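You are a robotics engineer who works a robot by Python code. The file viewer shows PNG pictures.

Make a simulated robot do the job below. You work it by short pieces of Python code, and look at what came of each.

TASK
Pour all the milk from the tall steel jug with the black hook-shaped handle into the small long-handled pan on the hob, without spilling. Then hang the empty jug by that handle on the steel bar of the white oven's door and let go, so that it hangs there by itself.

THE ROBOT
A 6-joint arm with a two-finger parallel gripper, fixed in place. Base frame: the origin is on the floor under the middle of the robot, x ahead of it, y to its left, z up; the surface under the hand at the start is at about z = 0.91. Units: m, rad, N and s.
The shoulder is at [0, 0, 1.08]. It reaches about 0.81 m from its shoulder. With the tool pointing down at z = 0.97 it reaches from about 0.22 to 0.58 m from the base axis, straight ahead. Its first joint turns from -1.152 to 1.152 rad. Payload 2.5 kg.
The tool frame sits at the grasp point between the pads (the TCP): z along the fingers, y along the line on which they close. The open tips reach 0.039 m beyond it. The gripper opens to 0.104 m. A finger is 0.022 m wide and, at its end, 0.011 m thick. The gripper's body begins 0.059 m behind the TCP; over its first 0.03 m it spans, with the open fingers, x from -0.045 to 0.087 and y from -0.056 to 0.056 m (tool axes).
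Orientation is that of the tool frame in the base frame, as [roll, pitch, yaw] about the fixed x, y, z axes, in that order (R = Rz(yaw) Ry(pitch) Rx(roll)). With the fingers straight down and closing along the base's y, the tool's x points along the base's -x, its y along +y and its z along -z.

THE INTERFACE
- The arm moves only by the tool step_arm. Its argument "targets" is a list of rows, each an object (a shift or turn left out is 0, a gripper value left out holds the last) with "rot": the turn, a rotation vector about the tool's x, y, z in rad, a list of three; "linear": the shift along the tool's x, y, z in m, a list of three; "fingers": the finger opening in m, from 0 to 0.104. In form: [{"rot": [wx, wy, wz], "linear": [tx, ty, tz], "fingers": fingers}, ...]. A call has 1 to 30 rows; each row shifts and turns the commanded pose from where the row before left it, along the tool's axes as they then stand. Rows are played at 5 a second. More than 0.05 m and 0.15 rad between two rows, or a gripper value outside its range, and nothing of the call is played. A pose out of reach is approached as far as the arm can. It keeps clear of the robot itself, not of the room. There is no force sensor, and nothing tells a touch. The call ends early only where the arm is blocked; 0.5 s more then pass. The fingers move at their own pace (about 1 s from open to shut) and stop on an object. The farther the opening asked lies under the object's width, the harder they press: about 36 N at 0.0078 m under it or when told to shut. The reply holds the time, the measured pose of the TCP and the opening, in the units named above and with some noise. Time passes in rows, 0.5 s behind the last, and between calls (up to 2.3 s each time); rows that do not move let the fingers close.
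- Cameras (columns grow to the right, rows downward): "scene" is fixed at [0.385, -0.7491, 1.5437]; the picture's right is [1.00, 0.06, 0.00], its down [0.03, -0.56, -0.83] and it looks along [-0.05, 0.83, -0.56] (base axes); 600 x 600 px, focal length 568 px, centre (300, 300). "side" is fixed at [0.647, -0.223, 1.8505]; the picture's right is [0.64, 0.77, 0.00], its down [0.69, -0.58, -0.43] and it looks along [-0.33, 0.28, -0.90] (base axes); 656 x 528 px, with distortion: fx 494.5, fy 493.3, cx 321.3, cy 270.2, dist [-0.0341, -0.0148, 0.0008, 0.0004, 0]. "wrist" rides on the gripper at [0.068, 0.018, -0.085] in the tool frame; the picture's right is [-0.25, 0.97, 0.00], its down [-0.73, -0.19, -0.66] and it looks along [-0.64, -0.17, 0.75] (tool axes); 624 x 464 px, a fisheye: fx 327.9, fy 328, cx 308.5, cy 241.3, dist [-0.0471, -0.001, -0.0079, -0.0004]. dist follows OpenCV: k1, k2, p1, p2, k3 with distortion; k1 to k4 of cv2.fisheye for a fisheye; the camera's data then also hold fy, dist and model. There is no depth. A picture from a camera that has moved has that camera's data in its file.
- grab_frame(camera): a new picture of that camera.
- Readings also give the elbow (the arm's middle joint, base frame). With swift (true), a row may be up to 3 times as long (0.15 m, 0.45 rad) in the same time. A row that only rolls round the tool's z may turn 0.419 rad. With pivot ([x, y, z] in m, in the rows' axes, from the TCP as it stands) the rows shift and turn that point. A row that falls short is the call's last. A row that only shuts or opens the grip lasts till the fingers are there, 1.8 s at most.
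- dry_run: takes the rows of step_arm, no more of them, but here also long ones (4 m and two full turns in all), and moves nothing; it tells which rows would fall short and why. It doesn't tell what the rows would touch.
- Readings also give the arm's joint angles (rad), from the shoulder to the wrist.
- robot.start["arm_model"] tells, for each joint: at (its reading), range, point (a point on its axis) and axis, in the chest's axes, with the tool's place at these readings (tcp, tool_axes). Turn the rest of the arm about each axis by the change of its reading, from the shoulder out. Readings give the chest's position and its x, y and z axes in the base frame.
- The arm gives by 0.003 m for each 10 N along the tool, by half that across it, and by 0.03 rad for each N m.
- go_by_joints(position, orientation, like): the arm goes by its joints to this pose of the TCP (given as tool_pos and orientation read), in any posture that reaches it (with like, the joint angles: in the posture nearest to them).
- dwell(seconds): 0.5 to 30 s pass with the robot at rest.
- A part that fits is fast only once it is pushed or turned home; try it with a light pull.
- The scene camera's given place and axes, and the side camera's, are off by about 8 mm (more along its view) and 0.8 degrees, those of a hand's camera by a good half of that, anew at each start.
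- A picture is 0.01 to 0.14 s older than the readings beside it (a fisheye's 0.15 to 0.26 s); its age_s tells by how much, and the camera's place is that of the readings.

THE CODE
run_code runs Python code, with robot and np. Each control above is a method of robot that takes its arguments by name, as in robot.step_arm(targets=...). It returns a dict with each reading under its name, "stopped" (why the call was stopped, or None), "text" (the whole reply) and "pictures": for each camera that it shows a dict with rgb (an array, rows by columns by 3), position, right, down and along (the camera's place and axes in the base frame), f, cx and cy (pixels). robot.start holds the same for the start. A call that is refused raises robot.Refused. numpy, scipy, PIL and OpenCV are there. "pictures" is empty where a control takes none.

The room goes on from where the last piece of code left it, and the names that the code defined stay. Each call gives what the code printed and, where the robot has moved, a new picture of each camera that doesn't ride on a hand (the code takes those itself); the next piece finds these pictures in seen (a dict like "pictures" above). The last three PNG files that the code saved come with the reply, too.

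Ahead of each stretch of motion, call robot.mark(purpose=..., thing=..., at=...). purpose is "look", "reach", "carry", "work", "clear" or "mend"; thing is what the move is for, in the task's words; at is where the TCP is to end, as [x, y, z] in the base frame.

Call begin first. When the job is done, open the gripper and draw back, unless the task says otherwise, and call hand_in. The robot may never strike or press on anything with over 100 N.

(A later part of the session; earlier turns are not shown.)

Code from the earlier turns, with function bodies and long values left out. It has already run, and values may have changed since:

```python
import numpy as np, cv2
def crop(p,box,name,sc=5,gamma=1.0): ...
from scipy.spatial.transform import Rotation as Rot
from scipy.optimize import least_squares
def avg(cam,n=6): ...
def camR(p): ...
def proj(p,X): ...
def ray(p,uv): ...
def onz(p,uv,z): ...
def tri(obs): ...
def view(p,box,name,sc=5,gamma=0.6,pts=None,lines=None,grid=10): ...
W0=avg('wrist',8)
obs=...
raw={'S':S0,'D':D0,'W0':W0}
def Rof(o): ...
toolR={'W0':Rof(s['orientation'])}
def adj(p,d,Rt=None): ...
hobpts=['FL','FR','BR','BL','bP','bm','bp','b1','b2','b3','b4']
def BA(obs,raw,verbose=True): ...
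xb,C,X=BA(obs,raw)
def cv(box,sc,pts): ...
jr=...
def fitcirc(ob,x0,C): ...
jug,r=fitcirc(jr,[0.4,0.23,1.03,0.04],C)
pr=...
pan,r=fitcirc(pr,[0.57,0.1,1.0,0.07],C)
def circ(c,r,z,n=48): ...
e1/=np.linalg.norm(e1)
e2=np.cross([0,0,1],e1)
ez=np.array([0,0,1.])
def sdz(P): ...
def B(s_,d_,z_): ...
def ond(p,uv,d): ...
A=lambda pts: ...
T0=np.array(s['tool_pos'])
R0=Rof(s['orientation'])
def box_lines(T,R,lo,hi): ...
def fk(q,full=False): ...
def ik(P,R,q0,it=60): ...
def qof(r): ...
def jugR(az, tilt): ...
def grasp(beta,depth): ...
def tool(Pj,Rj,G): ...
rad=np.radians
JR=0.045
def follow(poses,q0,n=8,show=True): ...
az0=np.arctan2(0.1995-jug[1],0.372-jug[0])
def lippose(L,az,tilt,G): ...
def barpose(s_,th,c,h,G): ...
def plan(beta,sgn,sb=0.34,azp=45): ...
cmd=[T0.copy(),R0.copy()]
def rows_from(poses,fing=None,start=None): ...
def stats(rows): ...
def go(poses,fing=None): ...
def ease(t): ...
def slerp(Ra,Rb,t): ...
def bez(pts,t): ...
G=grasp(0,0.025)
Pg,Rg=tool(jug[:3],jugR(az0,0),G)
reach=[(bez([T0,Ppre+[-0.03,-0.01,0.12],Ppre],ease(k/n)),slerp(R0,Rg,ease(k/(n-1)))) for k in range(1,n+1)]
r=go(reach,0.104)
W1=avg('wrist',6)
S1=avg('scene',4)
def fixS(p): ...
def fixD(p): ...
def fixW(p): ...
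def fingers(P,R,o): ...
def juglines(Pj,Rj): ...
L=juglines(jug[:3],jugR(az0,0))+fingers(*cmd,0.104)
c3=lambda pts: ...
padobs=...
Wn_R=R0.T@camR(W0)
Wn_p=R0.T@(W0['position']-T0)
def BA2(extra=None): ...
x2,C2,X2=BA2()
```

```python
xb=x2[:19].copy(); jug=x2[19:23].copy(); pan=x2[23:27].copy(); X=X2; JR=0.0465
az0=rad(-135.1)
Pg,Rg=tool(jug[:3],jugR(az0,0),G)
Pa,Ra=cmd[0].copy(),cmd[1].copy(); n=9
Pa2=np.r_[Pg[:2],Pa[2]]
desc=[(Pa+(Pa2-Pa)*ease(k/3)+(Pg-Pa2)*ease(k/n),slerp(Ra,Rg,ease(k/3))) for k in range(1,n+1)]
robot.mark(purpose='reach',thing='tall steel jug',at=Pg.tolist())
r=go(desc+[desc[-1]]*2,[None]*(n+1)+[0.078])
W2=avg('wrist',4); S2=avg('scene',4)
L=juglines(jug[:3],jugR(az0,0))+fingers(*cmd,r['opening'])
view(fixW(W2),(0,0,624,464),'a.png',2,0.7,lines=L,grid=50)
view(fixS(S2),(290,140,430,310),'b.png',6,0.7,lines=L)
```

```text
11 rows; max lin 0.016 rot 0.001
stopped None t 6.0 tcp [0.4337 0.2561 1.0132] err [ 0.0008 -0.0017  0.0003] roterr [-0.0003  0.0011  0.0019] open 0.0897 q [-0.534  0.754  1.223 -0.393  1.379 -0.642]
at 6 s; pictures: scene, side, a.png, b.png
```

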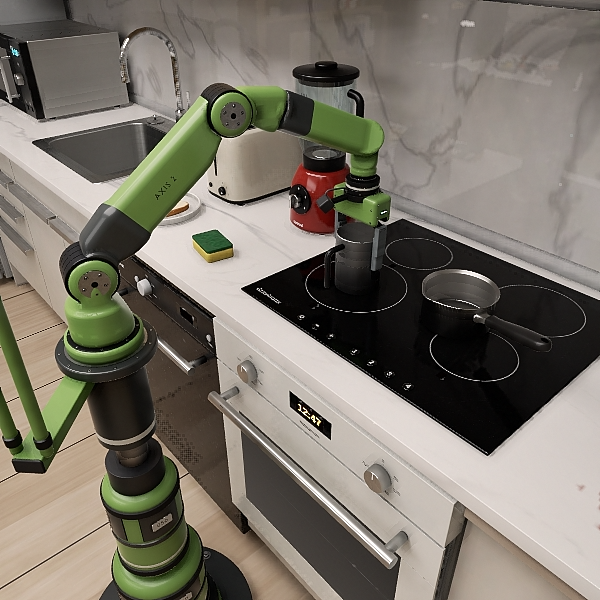

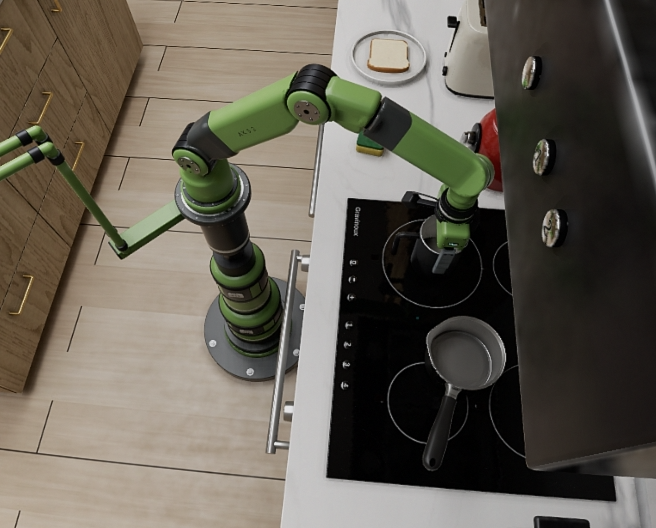

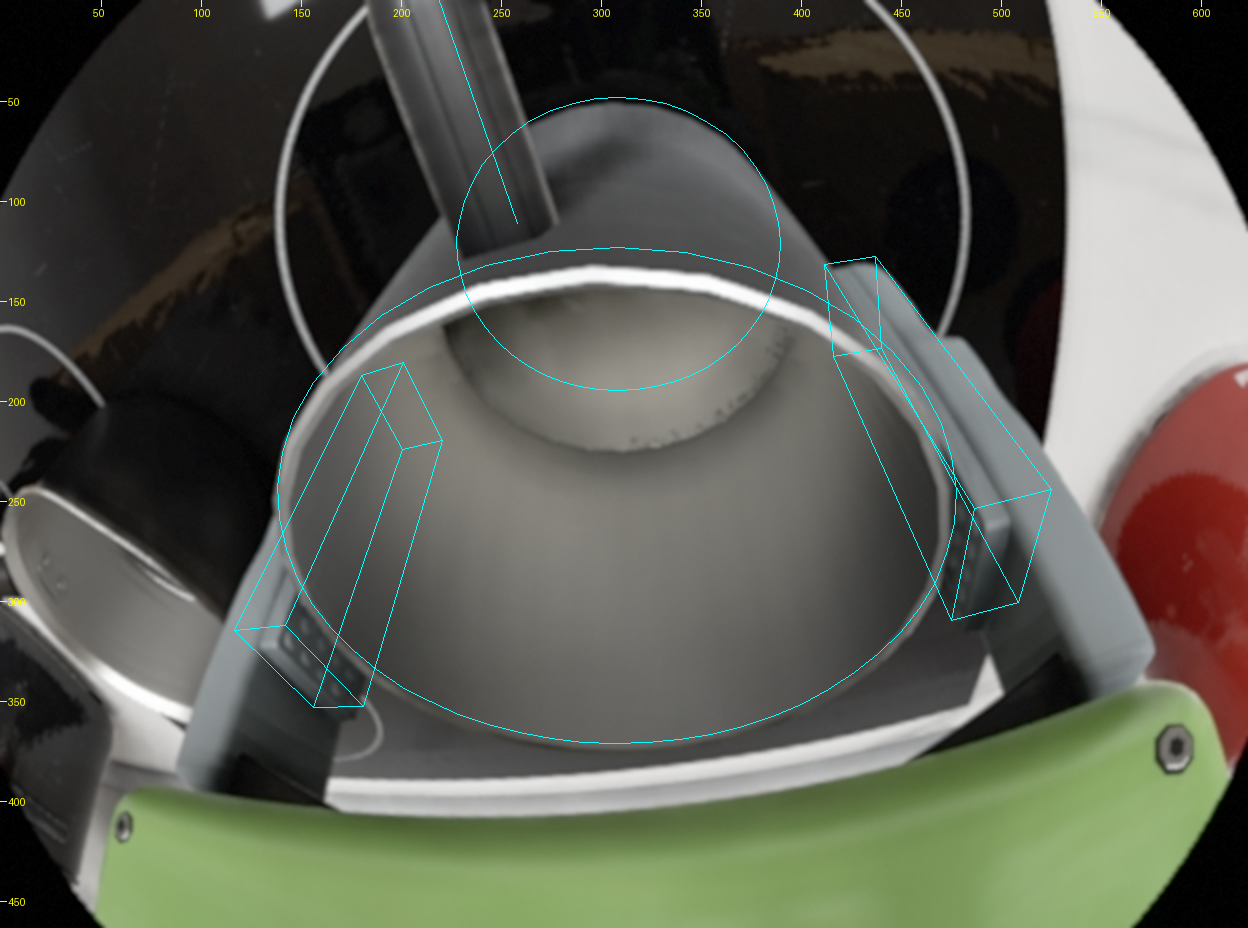

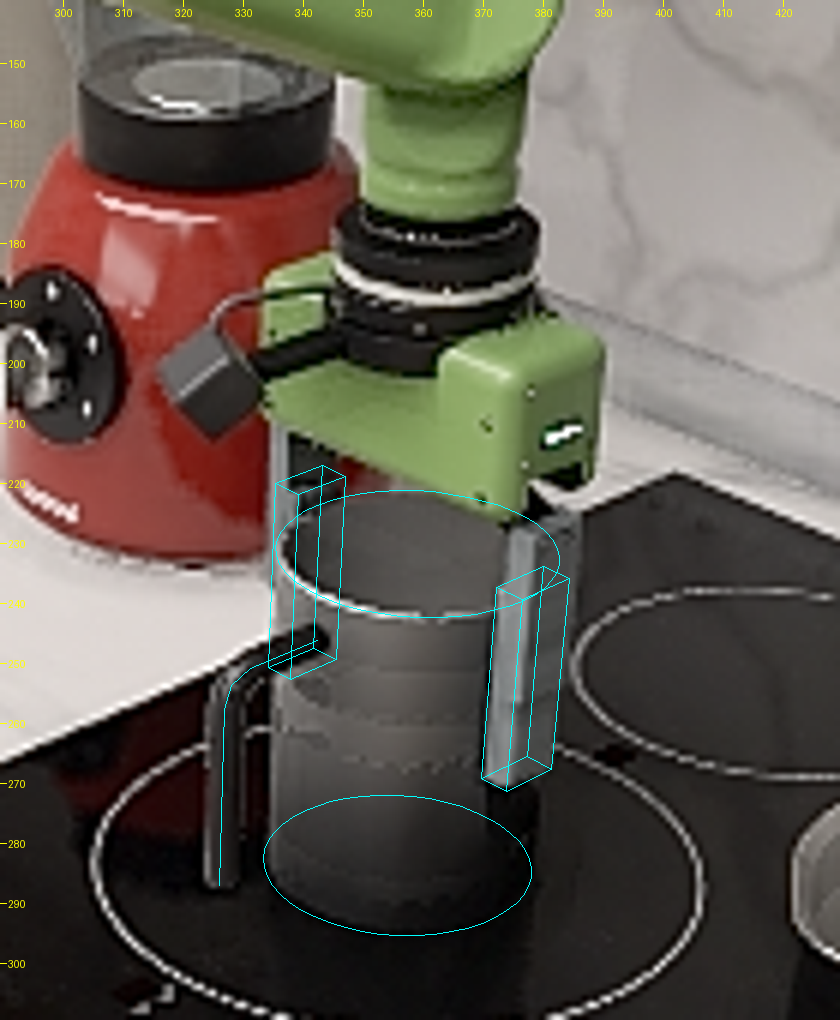

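```python
Wt=dict(W0); Wt['position']=np.array([0.068,0.018,-0.085])*0.5+Wn_p*0.5; Wt['right'],Wt['down'],Wt['along']=Wn_R.T; Wt=adj(Wt,xb[12:18])
rimpx=cv((0,0),2,[(281,490),(290,435),(325,375),(385,325),(470,284),(595,264),(715,274),(810,308),(885,355),(935,425),(951,490),(948,560),(900,640),(780,718),(620,746),(480,727),(380,685)])
def rs(x): return [np.hypot(*(onz(Wt,uv,x[2])[:2]-x[:2]))-0.0455 for uv in rimpx]
so=least_squares(rs,[0,0,-0.025]); print('rim in tool',so.x,(so.fun*1000).round(1))
JR=0.0455
# clearance model (tool frame points)
def boxpts(lo,hi,st=0.008):
    g=[np.linspace(a,b,max(2,int((b-a)/st)+1)) for a,b in zip(lo,hi)]; P=np.array(np.meshgrid(*g)).reshape(3,-1).T
    return P[((np.isclose(P,lo))|(np.isclose(P,hi))).any(1)]
def cylpts(r,z0,z1,st=0.005): return np.vstack([circ((0,0),r,z,40) for z in np.arange(z0,z1+1e-6,st)])
hookj=np.vstack([np.c_[np.linspace(0.045,0.086,10),np.zeros(10),np.full(10,-0.017)],np.c_[np.full(16,0.086),np.zeros(16),np.linspace(-0.017,-0.094,16)]])
def j2t(P): return (P-G[0])@G[1]
parts={'jug':j2t(cylpts(JR,-0.12,0)),'hook':j2t(hookj),
 'hand':np.vstack([boxpts((-0.026,-0.072,-0.112),(0.026,0.072,-0.059)),boxpts((-0.046,-0.03,-0.11),(-0.02,0.03,-0.06)),boxpts((0.05,0.0,-0.115),(0.09,0.036,-0.07)),boxpts((-0.011,0.045,-0.06),(0.011,0.066,0.039)),boxpts((-0.011,-0.066,-0.06),(0.011,-0.045,0.039)),cylpts(0.036,-0.15,-0.11),cylpts(0.05,-0.25,-0.15,0.01)])}
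from scipy.spatial import cKDTree
hdl=X['hole']-pan[:3]; hdl[2]=0; hdl/=np.linalg.norm(hdl)
panpts=np.vstack([circ(pan,pan[3]+0.001,z,120) for z in np.arange(0.92,pan[2]+0.002,0.005)]+[np.linspace(pan[:3]+hdl*0.07+[0,0,-0.005],X['hole']+hdl*0.015+[0,0,0.005],30)+np.cross(ez,hdl)*o for o in (-0.016,0,0.016)])
ptree=cKDTree(panpts)
def report(poses,q0,tree=ptree):
    q=np.array(q0)
    for i,(P,R) in enumerate(poses):
        qn,e=ik(P,R,q); dq=np.abs(qn-q).max(); q=qn
        cl={k:round(float(tree.query(P+v@R.T)[0].min()),3) for k,v in parts.items()}
        zmin=min((P+v@R.T)[:,2].min() for v in parts.values())
        print(i,sdz(P).round(3),'tilt %.0f'%np.degrees(np.arccos(-R[2,2])),q.round(2),'dq %.2f e %.4f'%(dq,e),cl,'zmin %.3f'%zmin)
    return q
def timed(path,n,vl=0.03,vr=0.145,ramp=3.0):
    us=np.linspace(0,1,801); ps=[path(u) for u in us]
    c=np.r_[0,np.cumsum([ (( np.linalg.norm(b[0]-a[0])/vl)**4+(Rot.from_matrix(a[1].T@b[1]).magnitude()/vr)**4)**.25+1e-9 for a,b in zip(ps,ps[1:])])]
    t=np.linspace(0,n,n*50+1); v=ease(t/ramp)*ease((n-t)/ramp); sN=np.cumsum(v); sN=sN/sN[-1]*c[-1]
    return [path(np.interp(sN[k*50],c,us)) for k in range(1,n+1)]
def Rj2(az,tilt): return Rot.from_rotvec(e1*tilt).as_matrix()@jugR(az,0)
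azE=np.arctan2(e2[1],e2[0])-2*np.pi
def lipP(tilt,o,h):
    Rj=Rj2(azE,tilt); return tool(pan[:3]+e2*o+ez*h-Rj@np.array([-JR,0,0]),Rj,G)
Pend,Rend=lipP(rad(48),0.024,0.060)
Pst=cmd[0].copy()
def carry(u):
    f=np.clip((u-0.04)/0.92,0,1); f=np.interp(f,np.linspace(0,1,101),np.cumsum(np.r_[0,(ease(np.linspace(0.005,0.995,100)/0.1)*ease((1-np.linspace(0.005,0.995,100))/0.25))])); f/=82.5
    f=min(f,1) if u<0.96 else 1
    az=az0+(azE-az0)*f; tilt=rad(48)*ease((u-0.38)/0.55)
    a,b=sdz(Pst),sdz(Pend)
    s_=a[0]+(b[0]-a[0])*ease((u-0.25)/0.75); d_=a[1]+(b[1]-a[1])*ease((u-0.42)/0.56)
    z_=a[2]+0.04*ease(u/0.16)+(1.085-a[2]-0.04)*ease((u-0.1)/0.5)+(b[2]-1.085)*ease((u-0.72)/0.28)
    return B(s_,d_,z_),Rj2(az,tilt)@G[1]
carryP=timed(carry,30,vl=0.022,ramp=2.5); rows=rows_from(carryP); stats(rows)
qe=report(carryP,qof(r))
print(robot.dry_run(targets=rows)['text'])
```

```text
rim in tool [ 0.0009  0.0002 -0.0272] [-0.6 -0.   0.2 -0.  -0.  -0.2 -0.2 -0.2  0.2  0.  -0.3  0.5  0.5 -0.1 -1.2 -0.3  1.6]
30 rows; max lin 0.018 rot 0.134
code13:26: RuntimeWarning: invalid value encountered in arccos
  print(i,sdz(P).round(3),'tilt %.0f'%np.degrees(np.arccos(-R[2,2])),q.round(2),'dq %.2f e %.4f'%(dq,e),cl,'zmin %.3f'%zmin)
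0 [0.124 0.488 1.016] tilt nan [-0.54  0.75  1.22 -0.4   1.39 -0.64] dq 0.01 e 0.0000 {'jug': 0.102, 'hook': 0.164, 'hand': 0.08} zmin 0.921
1 [0.124 0.488 1.029] tilt 0 [-0.54  0.73  1.19 -0.41  1.44 -0.65] dq 0.05 e 0.0000 {'jug': 0.102, 'hook': 0.168, 'hand': 0.08} zmin 0.934
2 [0.124 0.488 1.045] tilt 0 [-0.54  0.72  1.16 -0.44  1.5  -0.57] dq 0.08 e 0.0000 {'jug': 0.102, 'hook': 0.177, 'hand': 0.083} zmin 0.950
3 [0.124 0.488 1.053] tilt 0 [-0.54  0.71  1.14 -0.45  1.53 -0.45] dq 0.12 e 0.0000 {'jug': 0.102, 'hook': 0.185, 'hand': 0.088} zmin 0.958
4 [0.124 0.488 1.055] tilt nan [-0.54  0.71  1.13 -0.45  1.54 -0.32] dq 0.13 e 0.0000 {'jug': 0.102, 'hook': 0.19, 'hand': 0.093} zmin 0.960
5 [0.124 0.488 1.057] tilt nan [-0.54  0.71  1.13 -0.46  1.55 -0.19] dq 0.13 e 0.0000 {'jug': 0.102, 'hook': 0.194, 'hand': 0.099} zmin 0.962
6 [0.124 0.488 1.059] tilt 0 [-0.54  0.71  1.12 -0.46  1.56 -0.06] dq 0.13 e 0.0000 {'jug': 0.102, 'hook': 0.199, 'hand': 0.106} zmin 0.964
7 [0.125 0.488 1.062] tilt 0 [-0.54  0.71  1.11 -0.46  1.57  0.07] dq 0.13 e 0.0000 {'jug': 0.101, 'hook': 0.202, 'hand': 0.113} zmin 0.967
8 [0.128 0.488 1.065] tilt 0 [-0.53  0.71  1.1  -0.47  1.59  0.19] dq 0.12 e 0.0000 {'jug': 0.098, 'hook': 0.203, 'hand': 0.12} zmin 0.970
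9 [0.133 0.488 1.068] tilt 0 [-0.52  0.71  1.08 -0.48  1.6   0.31] dq 0.12 e 0.0000 {'jug': 0.093, 'hook': 0.201, 'hand': 0.125} zmin 0.973
10 [0.14  0.488 1.071] tilt nan [-0.51  0.72  1.06 -0.49  1.63  0.42] dq 0.11 e 0.0000 {'jug': 0.087, 'hook': 0.198, 'hand': 0.127} zmin 0.976
11 [0.148 0.488 1.074] tilt 0 [-0.49  0.72  1.04 -0.49  1.64  0.53] dq 0.11 e 0.0000 {'jug': 0.079, 'hook': 0.193, 'hand': 0.126} zmin 0.979
12 [0.157 0.489 1.077] tilt 1 [-0.47  0.72  1.04 -0.48  1.62  0.65] dq 0.12 e 0.0000 {'jug': 0.069, 'hook': 0.186, 'hand': 0.115} zmin 0.981
13 [0.168 0.491 1.079] tilt 3 [-0.45  0.72  1.04 -0.45  1.59  0.76] dq 0.12 e 0.0000 {'jug': 0.058, 'hook': 0.177, 'hand': 0.102} zmin 0.982
14 [0.179 0.494 1.081] tilt 6 [-0.43  0.71  1.04 -0.42  1.55  0.88] dq 0.11 e 0.0000 {'jug': 0.045, 'hook': 0.168, 'hand': 0.091} zmin 0.982
15 [0.19  0.499 1.083] tilt 8 [-0.4   0.71  1.04 -0.38  1.49  0.99] dq 0.11 e 0.0000 {'jug': 0.033, 'hook': 0.159, 'hand': 0.082} zmin 0.983
16 [0.201 0.505 1.084] tilt 11 [-0.38  0.71  1.05 -0.33  1.43  1.1 ] dq 0.11 e 0.0000 {'jug': 0.02, 'hook': 0.15, 'hand': 0.075} zmin 0.982
17 [0.213 0.512 1.085] tilt 15 [-0.35  0.71  1.05 -0.27  1.36  1.2 ] dq 0.10 e 0.0000 {'jug': 0.009, 'hook': 0.138, 'hand': 0.071} zmin 0.981
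18 [0.224 0.52  1.085] tilt 18 [-0.33  0.72  1.05 -0.21  1.29  1.29] dq 0.10 e 0.0000 {'jug': 0.002, 'hook': 0.128, 'hand': 0.069} zmin 0.981
19 [0.236 0.528 1.085] tilt 21 [-0.31  0.73  1.05 -0.14  1.22  1.38] dq 0.09 e 0.0000 {'jug': 0.002, 'hook': 0.121, 'hand': 0.069} zmin 0.980
20 [0.247 0.536 1.085] tilt 25 [-0.28  0.74  1.05 -0.07  1.16  1.46] dq 0.08 e 0.0000 {'jug': 0.001, 'hook': 0.117, 'hand': 0.063} zmin 0.980
21 [0.258 0.544 1.085] tilt 28 [-0.26  0.75  1.04  0.    1.1   1.54] dq 0.08 e 0.0000 {'jug': 0.001, 'hook': 0.116, 'hand': 0.057} zmin 0.980
22 [0.269 0.553 1.085] tilt 32 [-0.24  0.77  1.03  0.08  1.04  1.61] dq 0.08 e 0.0000 {'jug': 0.001, 'hook': 0.118, 'hand': 0.054} zmin 0.980
23 [0.28  0.562 1.085] tilt 35 [-0.22  0.79  1.01  0.16  0.99  1.68] dq 0.08 e 0.0000 {'jug': 0.001, 'hook': 0.121, 'hand': 0.053} zmin 0.981
24 [0.291 0.57  1.083] tilt 38 [-0.2   0.82  0.99  0.24  0.95  1.75] dq 0.08 e 0.0000 {'jug': 0.001, 'hook': 0.126, 'hand': 0.053} zmin 0.981
25 [0.302 0.579 1.081] tilt 41 [-0.19  0.85  0.96  0.32  0.91  1.81] dq 0.08 e 0.0000 {'jug': 0.001, 'hook': 0.127, 'hand': 0.054} zmin 0.980
26 [0.314 0.589 1.078] tilt 45 [-0.17  0.89  0.92  0.4   0.88  1.85] dq 0.08 e 0.0000 {'jug': 0.006, 'hook': 0.125, 'hand': 0.056} zmin 0.978
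27 [0.327 0.601 1.072] tilt 47 [-0.16  0.95  0.85  0.46  0.87  1.89] dq 0.07 e 0.0000 {'jug': 0.011, 'hook': 0.122, 'hand': 0.053} zmin 0.974
28 [0.337 0.608 1.067] tilt 48 [-0.15  1.01  0.76  0.45  0.9   1.91] dq 0.09 e 0.0000 {'jug': 0.012, 'hook': 0.119, 'hand': 0.053} zmin 0.970
29 [0.339 0.608 1.066] tilt 48 [-0.14  1.02  0.74  0.44  0.91  1.91] dq 0.02 e 0.0000 {'jug': 0.012, 'hook': 0.118, 'hand': 0.053} zmin 0.969
every row is in reach
at 6 s; pictures: scene, side
```

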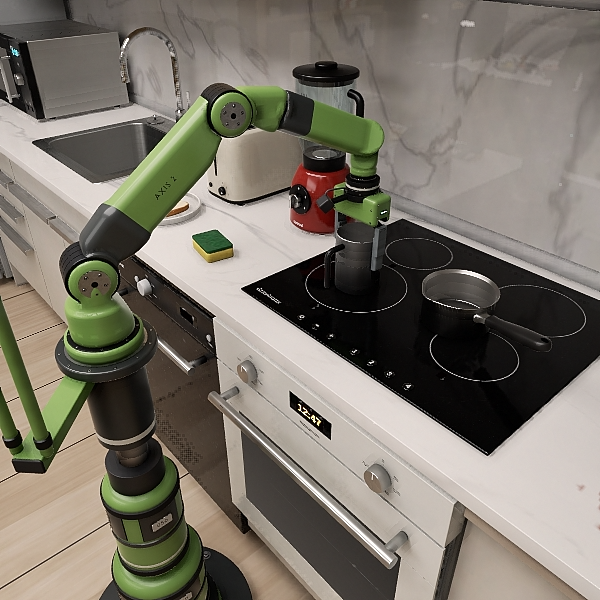

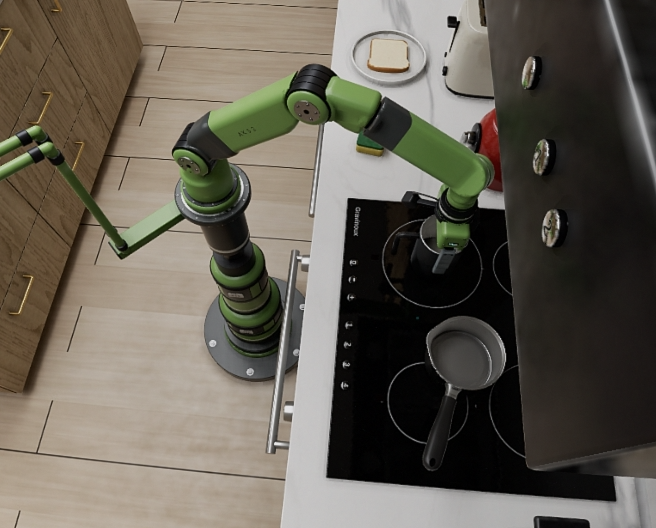

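```python
import warnings; warnings.filterwarnings('ignore')
G=grasp(0,0.026)
parts['jug']=j2t(cylpts(JR,-0.12,0)); parts['hook']=j2t(hookj)
Pend,Rend=lipP(rad(52),0.025,0.062)
fs=np.cumsum(np.r_[0,(ease(np.linspace(0.005,0.995,100)/0.1)*ease((1-np.linspace(0.005,0.995,100))/0.25))]); fs/=fs[-1]
def carry(u):
    f=np.interp(np.clip((u-0.04)/0.92,0,1),np.linspace(0,1,101),fs)
    az=az0+(azE-az0)*f; tilt=rad(52)*ease((u-0.36)/0.62)
    a,b=sdz(Pst),sdz(Pend); zt=1.12
    s_=a[0]+(b[0]-a[0])*ease((u-0.2)/0.8); d_=a[1]+(b[1]-a[1])*ease((u-0.42)/0.58)
    z_=a[2]+0.04*ease(u/0.16)+(zt-a[2]-0.04)*ease((u-0.06)/0.42)+(b[2]-zt)*ease((u-0.66)/0.34)
    return B(s_,d_,z_),Rj2(az,tilt)@G[1]
carryP=timed(carry,30,vl=0.022,ramp=2.5); rows=rows_from(carryP); stats(rows)
qe=report(carryP,qof(r))
print(robot.dry_run(targets=rows)['text'])
from scipy.interpolate import PchipInterpolator
kt=[52,62,72,85,100,110]; ko=PchipInterpolator(kt,[0.025,0.024,0.022,0.018,0.012,0.008]); kh=PchipInterpolator(kt,[0.062,0.044,0.032,0.028,0.036,0.044])
tl=[52.5,54,56.5,59,61.5,64,66,68,70,72,74,76,78,80,82,84,86,88,90,92.5,95,97.5,100,102.5,105,107,108.5,109.5,110,110]
pourP=[lipP(rad(t),float(ko(t)),float(kh(t))) for t in tl]
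qe2=report(pourP,qe)
```

```text
0.11 e 0.0000 {'jug': 0.102, 'hook': 0.187, 'hand': 0.089} zmin 0.965
4 [0.124 0.488 1.066] tilt 0 [-0.54  0.71  1.11 -0.47  1.59 -0.34] dq 0.12 e 0.0000 {'jug': 0.102, 'hook': 0.194, 'hand': 0.096} zmin 0.972
5 [0.125 0.488 1.072] tilt 0 [-0.54  0.7   1.09 -0.48  1.61 -0.22] dq 0.12 e 0.0000 {'jug': 0.102, 'hook': 0.201, 'hand': 0.104} zmin 0.978
6 [0.126 0.488 1.08 ] tilt 0 [-0.53  0.7   1.06 -0.5   1.65 -0.1 ] dq 0.12 e 0.0000 {'jug': 0.1, 'hook': 0.206, 'hand': 0.112} zmin 0.986
7 [0.13  0.488 1.088] tilt 0 [-0.53  0.7   1.03 -0.51  1.69  0.01] dq 0.11 e 0.0000 {'jug': 0.097, 'hook': 0.21, 'hand': 0.12} zmin 0.994
8 [0.135 0.488 1.095] tilt 0 [-0.52  0.71  0.99 -0.53  1.73  0.12] dq 0.11 e 0.0000 {'jug': 0.092, 'hook': 0.212, 'hand': 0.127} zmin 1.001
9 [0.142 0.488 1.102] tilt 0 [-0.5   0.72  0.95 -0.55  1.77  0.22] dq 0.10 e 0.0000 {'jug': 0.087, 'hook': 0.212, 'hand': 0.133} zmin 1.008
10 [0.15  0.488 1.109] tilt 0 [-0.49  0.73  0.91 -0.57  1.82  0.32] dq 0.10 e 0.0000 {'jug': 0.081, 'hook': 0.21, 'hand': 0.136} zmin 1.015
11 [0.159 0.488 1.114] tilt 1 [-0.47  0.73  0.89 -0.57  1.83  0.42] dq 0.11 e 0.0000 {'jug': 0.074, 'hook': 0.207, 'hand': 0.137} zmin 1.020
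12 [0.169 0.489 1.118] tilt 2 [-0.45  0.72  0.88 -0.56  1.81  0.54] dq 0.12 e 0.0000 {'jug': 0.067, 'hook': 0.198, 'hand': 0.129} zmin 1.022
13 [0.18 0.49 1.12] tilt 4 [-0.43  0.72  0.89 -0.52  1.77  0.66] dq 0.12 e 0.0000 {'jug': 0.059, 'hook': 0.186, 'hand': 0.121} zmin 1.023
14 [0.191 0.494 1.12 ] tilt 6 [-0.4   0.71  0.89 -0.48  1.71  0.79] dq 0.13 e 0.0000 {'jug': 0.05, 'hook': 0.174, 'hand': 0.113} zmin 1.021
15 [0.202 0.499 1.12 ] tilt 9 [-0.38  0.71  0.9  -0.43  1.65  0.91] dq 0.12 e 0.0000 {'jug': 0.043, 'hook': 0.162, 'hand': 0.107} zmin 1.020
16 [0.214 0.505 1.12 ] tilt 12 [-0.35  0.71  0.91 -0.38  1.58  1.03] dq 0.12 e 0.0000 {'jug': 0.038, 'hook': 0.151, 'hand': 0.104} zmin 1.019
17 [0.225 0.512 1.12 ] tilt 15 [-0.33  0.72  0.91 -0.32  1.51  1.14] dq 0.11 e 0.0000 {'jug': 0.033, 'hook': 0.142, 'hand': 0.102} zmin 1.017
18 [0.236 0.519 1.12 ] tilt 19 [-0.31  0.72  0.92 -0.25  1.44  1.25] dq 0.11 e 0.0000 {'jug': 0.03, 'hook': 0.136, 'hand': 0.096} zmin 1.016
19 [0.247 0.527 1.12 ] tilt 22 [-0.28  0.73  0.92 -0.19  1.37  1.35] dq 0.10 e 0.0000 {'jug': 0.027, 'hook': 0.133, 'hand': 0.09} zmin 1.016
20 [0.258 0.535 1.12 ] tilt 26 [-0.26  0.74  0.91 -0.12  1.3   1.45] dq 0.10 e 0.0000 {'jug': 0.026, 'hook': 0.132, 'hand': 0.086} zmin 1.016
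21 [0.269 0.543 1.119] tilt 29 [-0.24  0.76  0.92 -0.05  1.23  1.54] dq 0.09 e 0.0000 {'jug': 0.024, 'hook': 0.134, 'hand': 0.082} zmin 1.014
22 [0.279 0.552 1.116] tilt 32 [-0.22  0.77  0.92  0.03  1.16  1.63] dq 0.09 e 0.0000 {'jug': 0.022, 'hook': 0.136, 'hand': 0.079} zmin 1.012
23 [0.289 0.561 1.112] tilt 36 [-0.2   0.79  0.92  0.12  1.09  1.71] dq 0.08 e 0.0000 {'jug': 0.019, 'hook': 0.139, 'hand': 0.076} zmin 1.009
24 [0.298 0.569 1.106] tilt 39 [-0.19  0.82  0.92  0.21  1.02  1.78] dq 0.09 e 0.0000 {'jug': 0.015, 'hook': 0.142, 'hand': 0.074} zmin 1.005
25 [0.308 0.579 1.099] tilt 43 [-0.17  0.85  0.92  0.31  0.96  1.83] dq 0.10 e 0.0000 {'jug': 0.011, 'hook': 0.145, 'hand': 0.071} zmin 0.999
26 [0.319 0.589 1.091] tilt 46 [-0.16  0.88  0.9   0.42  0.9   1.86] dq 0.11 e 0.0000 {'jug': 0.016, 'hook': 0.14, 'hand': 0.068} zmin 0.993
27 [0.33 0.6  1.08] tilt 50 [-0.14  0.94  0.88  0.54  0.84  1.84] dq 0.12 e 0.0000 {'jug': 0.019, 'hook': 0.131, 'hand': 0.062} zmin 0.985
28 [0.337 0.607 1.073] tilt 52 [-0.14  0.98  0.85  0.61  0.82  1.8 ] dq 0.06 e 0.0000 {'jug': 0.019, 'hook': 0.125, 'hand': 0.06} zmin 0.979
29 [0.339 0.609 1.071] tilt 52 [-0.14  0.99  0.83  0.61  0.83  1.8 ] dq 0.01 e 0.0000 {'jug': 0.019, 'hook': 0.124, 'hand': 0.06} zmin 0.977
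every row is in reach
0 [0.339 0.608 1.07 ] tilt 53 [-0.13  0.98  0.85  0.63  0.81  1.78] dq 0.03 e 0.0000 {'jug': 0.019, 'hook': 0.123, 'hand': 0.059} zmin 0.977
1 [0.339 0.608 1.068] tilt 54 [-0.13  0.97  0.89  0.71  0.78  1.72] dq 0.08 e 0.0000 {'jug': 0.018, 'hook': 0.122, 'hand': 0.059} zmin 0.976
2 [0.339 0.607 1.066] tilt 56 [-0.12  0.96  0.95  0.85  0.74  1.6 ] dq 0.14 e 0.0000 {'jug': 0.017, 'hook': 0.119, 'hand': 0.057} zmin 0.976
3 [0.339 0.605 1.063] tilt 59 [-0.12  0.95  1.01  1.    0.71  1.47] dq 0.14 e 0.0000 {'jug': 0.016, 'hook': 0.117, 'hand': 0.056} zmin 0.976
4 [0.339 0.604 1.061] tilt 62 [-0.11  0.95  1.06  1.13  0.7   1.33] dq 0.14 e 0.0000 {'jug': 0.016, 'hook': 0.116, 'hand': 0.055} zmin 0.976
5 [0.339 0.602 1.06 ] tilt 64 [-0.1   0.94  1.11  1.27  0.71  1.19] dq 0.14 e 0.0000 {'jug': 0.015, 'hook': 0.114, 'hand': 0.054} zmin 0.977
6 [0.339 0.601 1.058] tilt 66 [-0.1   0.94  1.14  1.37  0.72  1.08] dq 0.11 e 0.0000 {'jug': 0.014, 'hook': 0.113, 'hand': 0.053} zmin 0.978
7 [0.339 0.599 1.057] tilt 68 [-0.09  0.94  1.17  1.46  0.74  0.98] dq 0.10 e 0.0000 {'jug': 0.014, 'hook': 0.112, 'hand': 0.052} zmin 0.980
8 [0.339 0.598 1.056] tilt 70 [-0.09  0.94  1.2   1.54  0.77  0.88] dq 0.10 e 0.0000 {'jug': 0.014, 'hook': 0.112, 'hand': 0.052} zmin 0.981
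9 [0.339 0.596 1.056] tilt 72 [-0.08  0.95  1.22  1.6   0.8   0.8 ] dq 0.09 e 0.0000 {'jug': 0.014, 'hook': 0.112, 'hand': 0.052} zmin 0.984
10 [0.339 0.594 1.057] tilt 74 [-0.08  0.95  1.25  1.66  0.84  0.72] dq 0.08 e 0.0000 {'jug': 0.015, 'hook': 0.113, 'hand': 0.052} zmin 0.987
11 [0.339 0.592 1.057] tilt 76 [-0.07  0.95  1.27  1.71  0.88  0.64] dq 0.07 e 0.0000 {'jug': 0.016, 'hook': 0.114, 'hand': 0.048} zmin 0.990
12 [0.339 0.59  1.057] tilt 78 [-0.07  0.96  1.29  1.76  0.92  0.57] dq 0.07 e 0.0000 {'jug': 0.017, 'hook': 0.115, 'hand': 0.045} zmin 0.993
13 [0.339 0.588 1.058] tilt 80 [-0.06  0.96  1.3   1.79  0.96  0.51] dq 0.06 e 0.0000 {'jug': 0.018, 'hook': 0.116, 'hand': 0.042} zmin 0.997
14 [0.339 0.586 1.059] tilt 82 [-0.06  0.97  1.32  1.82  1.01  0.45] dq 0.06 e 0.0000 {'jug': 0.02, 'hook': 0.117, 'hand': 0.038} zmin 1.001
15 [0.339 0.584 1.06 ] tilt 84 [-0.05  0.97  1.33  1.85  1.06  0.4 ] dq 0.05 e 0.0000 {'jug': 0.021, 'hook': 0.119, 'hand': 0.035} zmin 1.005
16 [0.339 0.582 1.061] tilt 86 [-0.05  0.98  1.35  1.87  1.11  0.35] dq 0.05 e 0.0000 {'jug': 0.023, 'hook': 0.12, 'hand': 0.032} zmin 1.009
17 [0.339 0.58  1.062] tilt 88 [-0.05  0.99  1.36  1.89  1.16  0.3 ] dq 0.05 e 0.0000 {'jug': 0.026, 'hook': 0.123, 'hand': 0.03} zmin 1.013
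18 [0.339 0.577 1.064] tilt 90 [-0.04  0.99  1.37  1.9   1.21  0.26] dq 0.05 e 0.0000 {'jug': 0.028, 'hook': 0.125, 'hand': 0.028} zmin 1.014
19 [0.339 0.574 1.066] tilt 92 [-0.04  1.    1.38  1.91  1.27  0.21] dq 0.06 e 0.0000 {'jug': 0.032, 'hook': 0.129, 'hand': 0.026} zmin 1.006
20 [0.339 0.571 1.069] tilt 95 [-0.04  1.01  1.39  1.92  1.33  0.16] dq 0.06 e 0.0000 {'jug': 0.036, 'hook': 0.133, 'hand': 0.024} zmin 0.998
21 [0.339 0.568 1.072] tilt 98 [-0.03  1.02  1.4   1.92  1.39  0.12] dq 0.06 e 0.0000 {'jug': 0.041, 'hook': 0.136, 'hand': 0.022} zmin 0.990
22 [0.339 0.565 1.074] tilt 100 [-0.03  1.03  1.4   1.92  1.46  0.07] dq 0.06 e 0.0000 {'jug': 0.045, 'hook': 0.14, 'hand': 0.02} zmin 0.982
23 [0.339 0.562 1.077] tilt 102 [-0.03  1.04  1.4   1.92  1.52  0.03] dq 0.06 e 0.0000 {'jug': 0.049, 'hook': 0.144, 'hand': 0.018} zmin 0.974
24 [0.339 0.558 1.079] tilt 105 [-0.03  1.06  1.4   1.92  1.58 -0.01] dq 0.06 e 0.0000 {'jug': 0.053, 'hook': 0.148, 'hand': 0.017} zmin 0.966
25 [0.339 0.556 1.081] tilt 107 [-0.03  1.07  1.4   1.91  1.63 -0.04] dq 0.05 e 0.0000 {'jug': 0.057, 'hook': 0.15, 'hand': 0.015} zmin 0.961
26 [0.339 0.554 1.083] tilt 108 [-0.03  1.07  1.4   1.91  1.67 -0.06] dq 0.04 e 0.0000 {'jug': 0.06, 'hook': 0.149, 'hand': 0.015} zmin 0.956
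27 [0.339 0.553 1.084] tilt 110 [-0.03  1.08  1.4   1.91  1.7  -0.07] dq 0.02 e 0.0000 {'jug': 0.062, 'hook': 0.149, 'hand': 0.014} zmin 0.954
28 [0.339 0.552 1.085] tilt 110 [-0.03  1.08  1.4   1.91  1.71 -0.08] dq 0.01 e 0.0000 {'jug': 0.062, 'hook': 0.149, 'hand': 0.014} zmin 0.952
29 [0.339 0.552 1.085] tilt 110 [-0.03  1.08  1.4   1.91  1.71 -0.08] dq 0.00 e 0.0000 {'jug': 0.062, 'hook': 0.149, 'hand': 0.014} zmin 0.952
at 6 s; pictures: scene, side
```

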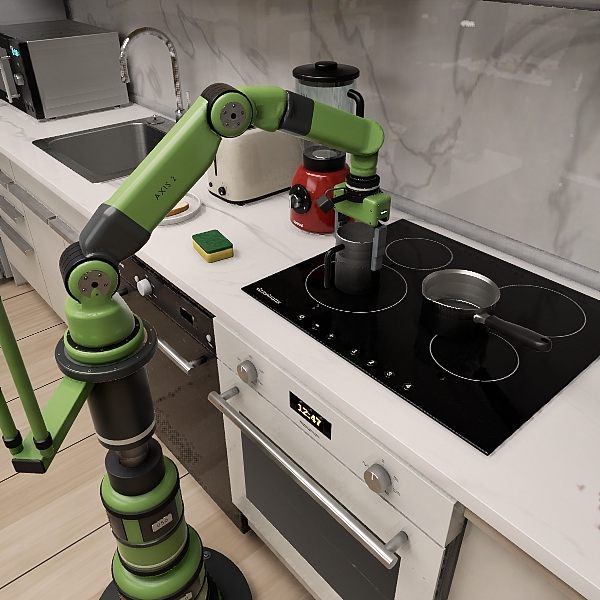

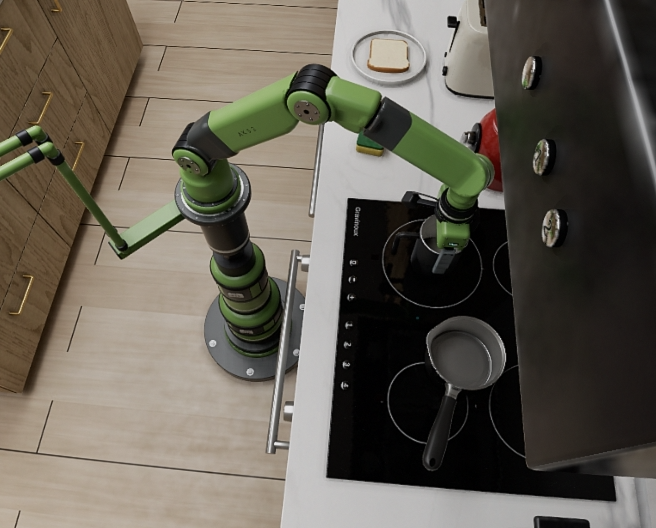

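```python
Pend,Rend=lipP(rad(51),0.025,0.070)
def carry(u):
    f=np.interp(np.clip((u-0.04)/0.92,0,1),np.linspace(0,1,101),fs)
    az=az0+(azE-az0)*f; tilt=rad(51)*ease((u-0.36)/0.60)
    a,b=sdz(Pst),sdz(Pend); zt=1.122
    s_=a[0]+(b[0]-a[0])*ease((u-0.2)/0.76); d_=a[1]+(b[1]-a[1])*ease((u-0.42)/0.58)
    z_=a[2]+0.04*ease(u/0.16)+(zt-a[2]-0.04)*ease((u-0.06)/0.42)+(b[2]-zt)*ease((u-0.72)/0.28)
    return B(s_,d_,z_),Rj2(az,tilt)@G[1]
carryP=timed(carry,30,vl=0.022,ramp=2.5); rows=rows_from(carryP); stats(rows)
mc=min(ptree.query(P+parts['jug']@R.T)[0].min() for P,R in carryP); print('clear',mc)
t=robot.dry_run(targets=rows)['text']; print(t)
assert mc>0.017 and 'every row' in t
robot.mark(purpose='carry',thing='tall steel jug with the milk, to the small pan',at=Pend.tolist())
r=go(carryP)
def look(n=4):
    return fixS(avg('scene',n)),fixD(avg('side',n)),fixW(avg('wrist',n))
def held(P,R): 
    Rj=R@G[1].T; return P-Rj@G[0],Rj
def meas(r): return np.array(r['tool_pos']),Rof(r['orientation'])
S3,D3,W3=look()
L=juglines(*held(*meas(r)))+[circ(pan,pan[3],pan[2])]
view(W3,(0,0,624,464),'a.png',2,0.7,lines=L,grid=50)
view(S3,(370,130,570,360),'b.png',5,0.7,lines=L)
view(D3,(380,260,560,420),'c.png',5,0.7,lines=L)
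```

```text
30 rows; max lin 0.019 rot 0.135
clear 0.022178224647168086
every row is in reach
30 rows; max lin 0.019 rot 0.135
stopped None t 12.6 tcp [0.6707 0.1901 1.0771] err [ 0.0009 -0.0019 -0.0009] roterr [0.0011 0.0012 0.0014] open 0.0897 q [-0.134  0.991  0.787  0.543  0.869  1.847]
at 13 s; pictures: scene, side, a.png, b.png, c.png
```

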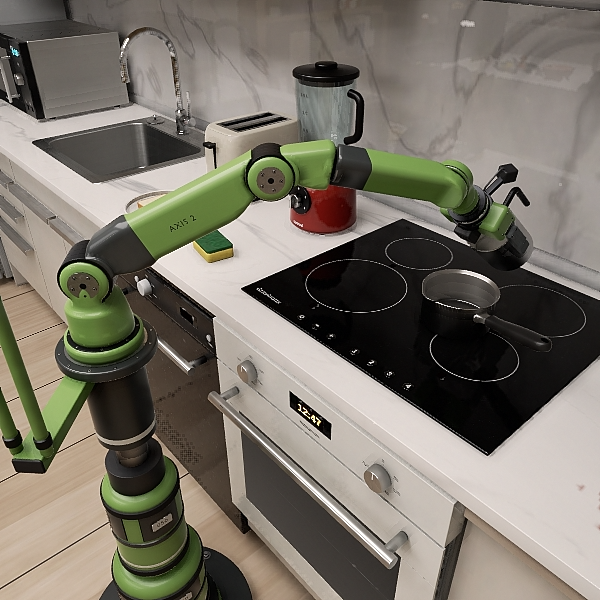

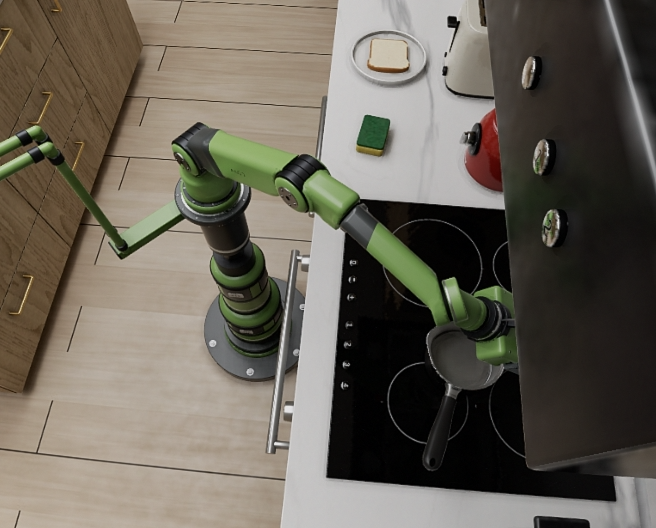

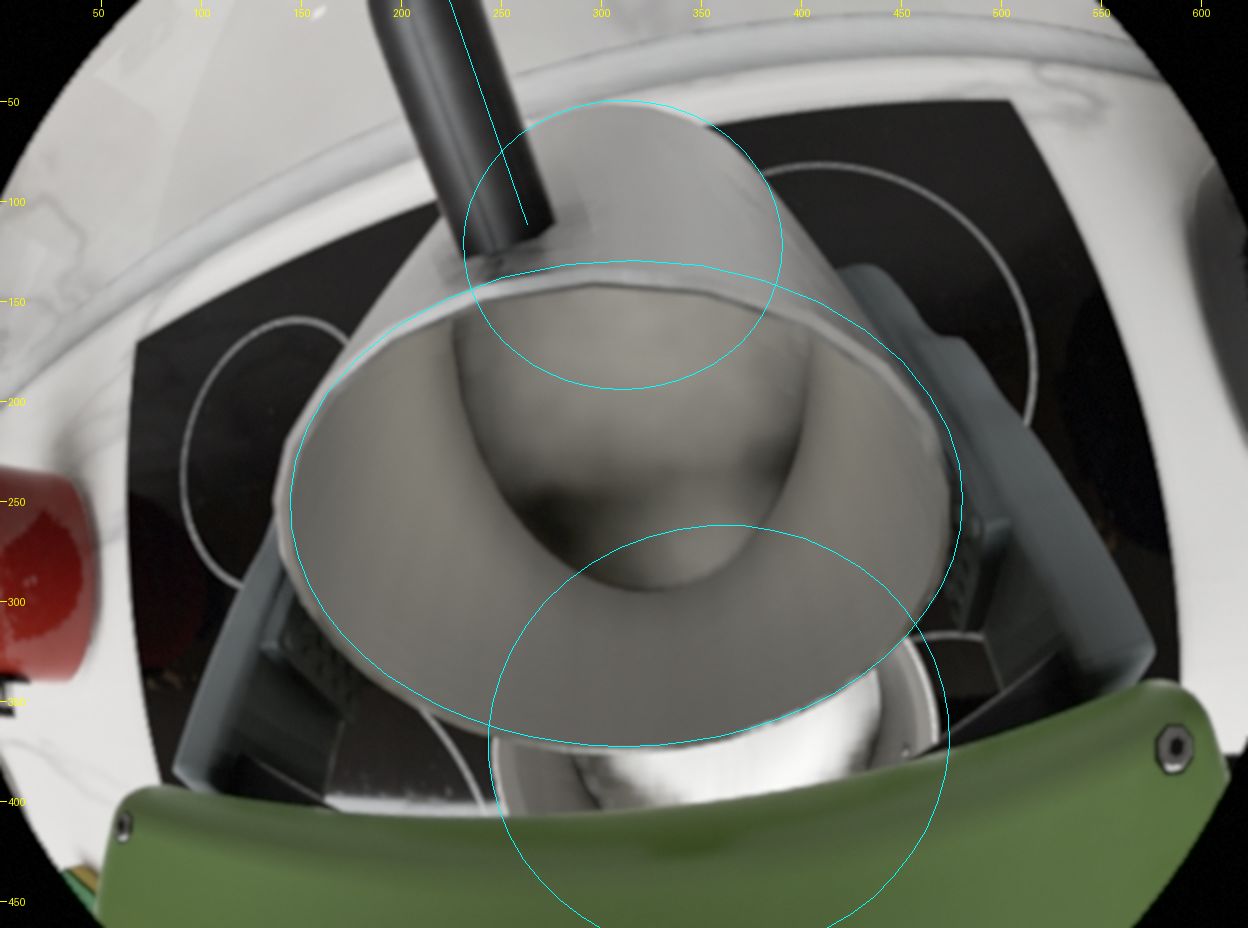

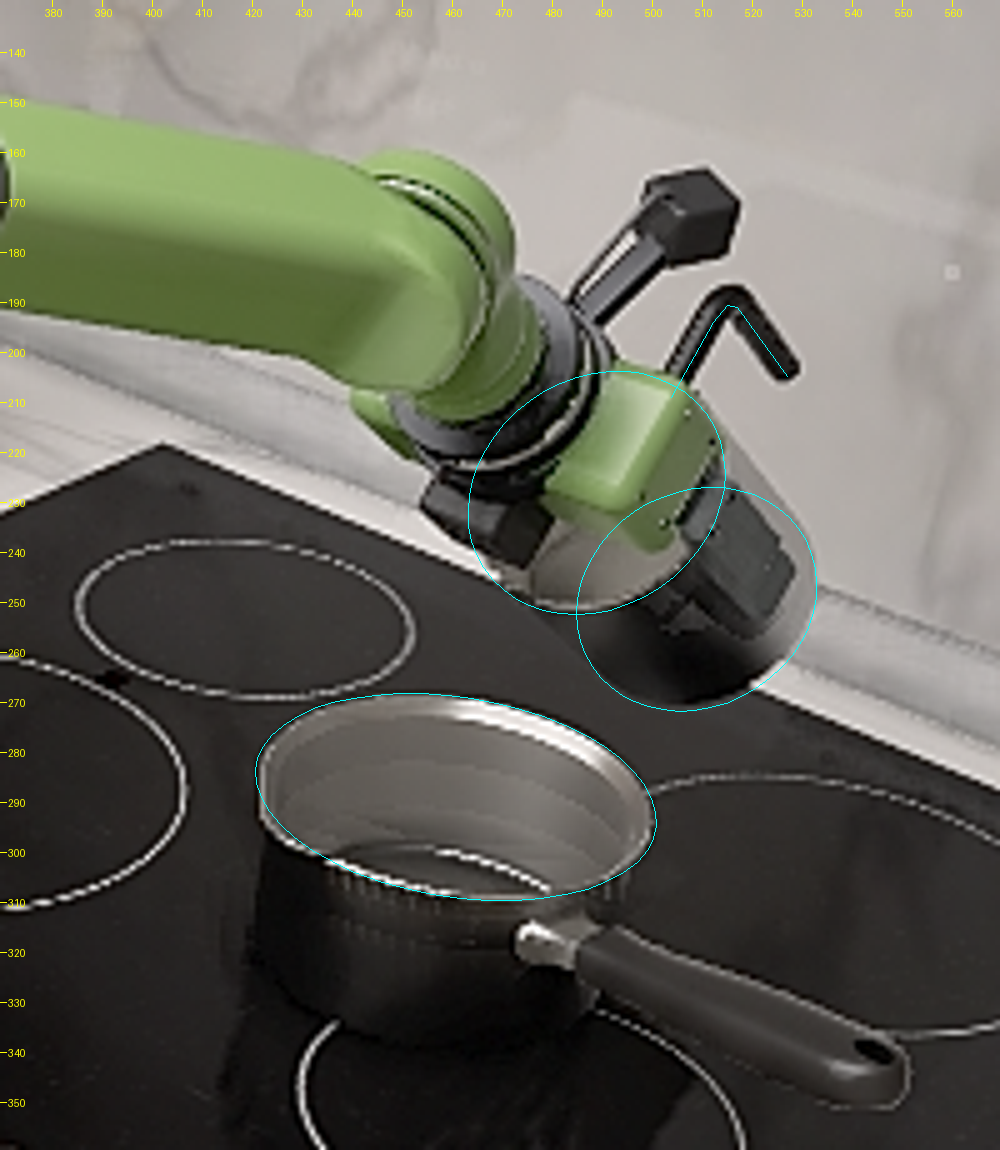

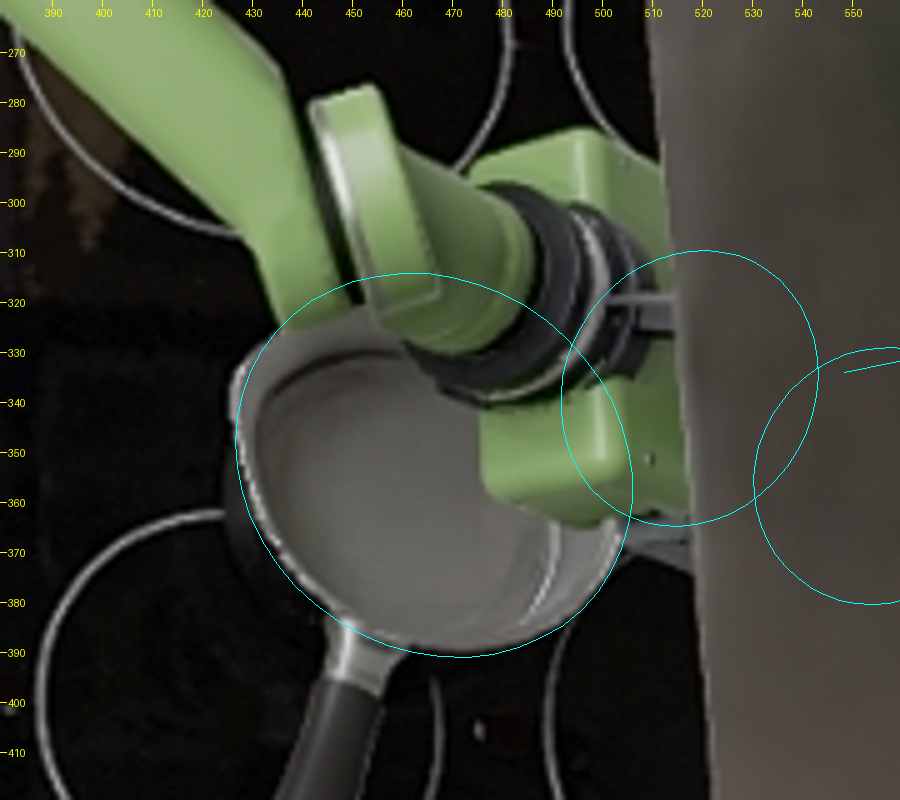

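```python
kt=[51,62,72,85,100,110]; ko=PchipInterpolator(kt,[0.025,0.023,0.021,0.018,0.012,0.008]); kh=PchipInterpolator(kt,[0.070,0.046,0.033,0.029,0.038,0.047])
tl=[51.7,53.5,56,58.7,61.2,63.4,65.3,67,68.7,70.4,72.1,73.8,75.5,77.3,79.1,81,83,85,87,89.2,91.5,94,96.5,99,101.5,104,106,107.3,107.9,108]
pourP=[lipP(rad(t),float(ko(t)),float(kh(t))) for t in tl]
rows=rows_from(pourP); t=robot.dry_run(targets=rows)['text']; print(t)
mc=min(ptree.query(P+v@R.T)[0].min() for P,R in pourP for v in parts.values()); print('clear',mc)
assert 'every row' in t and mc>0.012
robot.mark(purpose='work',thing='pour the milk from the jug into the small pan',at=pourP[-1][0].tolist())
r=go(pourP)
S4,D4,W4=look()
L=juglines(*held(*meas(r)))+[circ(pan,pan[3],pan[2])]
view(W4,(0,0,624,464),'a.png',2,0.7,grid=50)
view(S4,(350,150,570,380),'b.png',5,0.7,lines=L)
view(D4,(360,260,560,420),'c.png',5,0.7)
```

```text
every row is in reach
clear 0.014165422949308556
30 rows; max lin 0.004 rot 0.047
stopped None t 18.6 tcp [0.6334 0.1519 1.085 ] err [ 0.002  -0.0016 -0.0003] roterr [-0.0047  0.0029  0.0018] open 0.0897 q [-0.024  1.068  1.4    1.911  1.649 -0.042]
at 20 s; pictures: scene, side, a.png, b.png, c.png
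```

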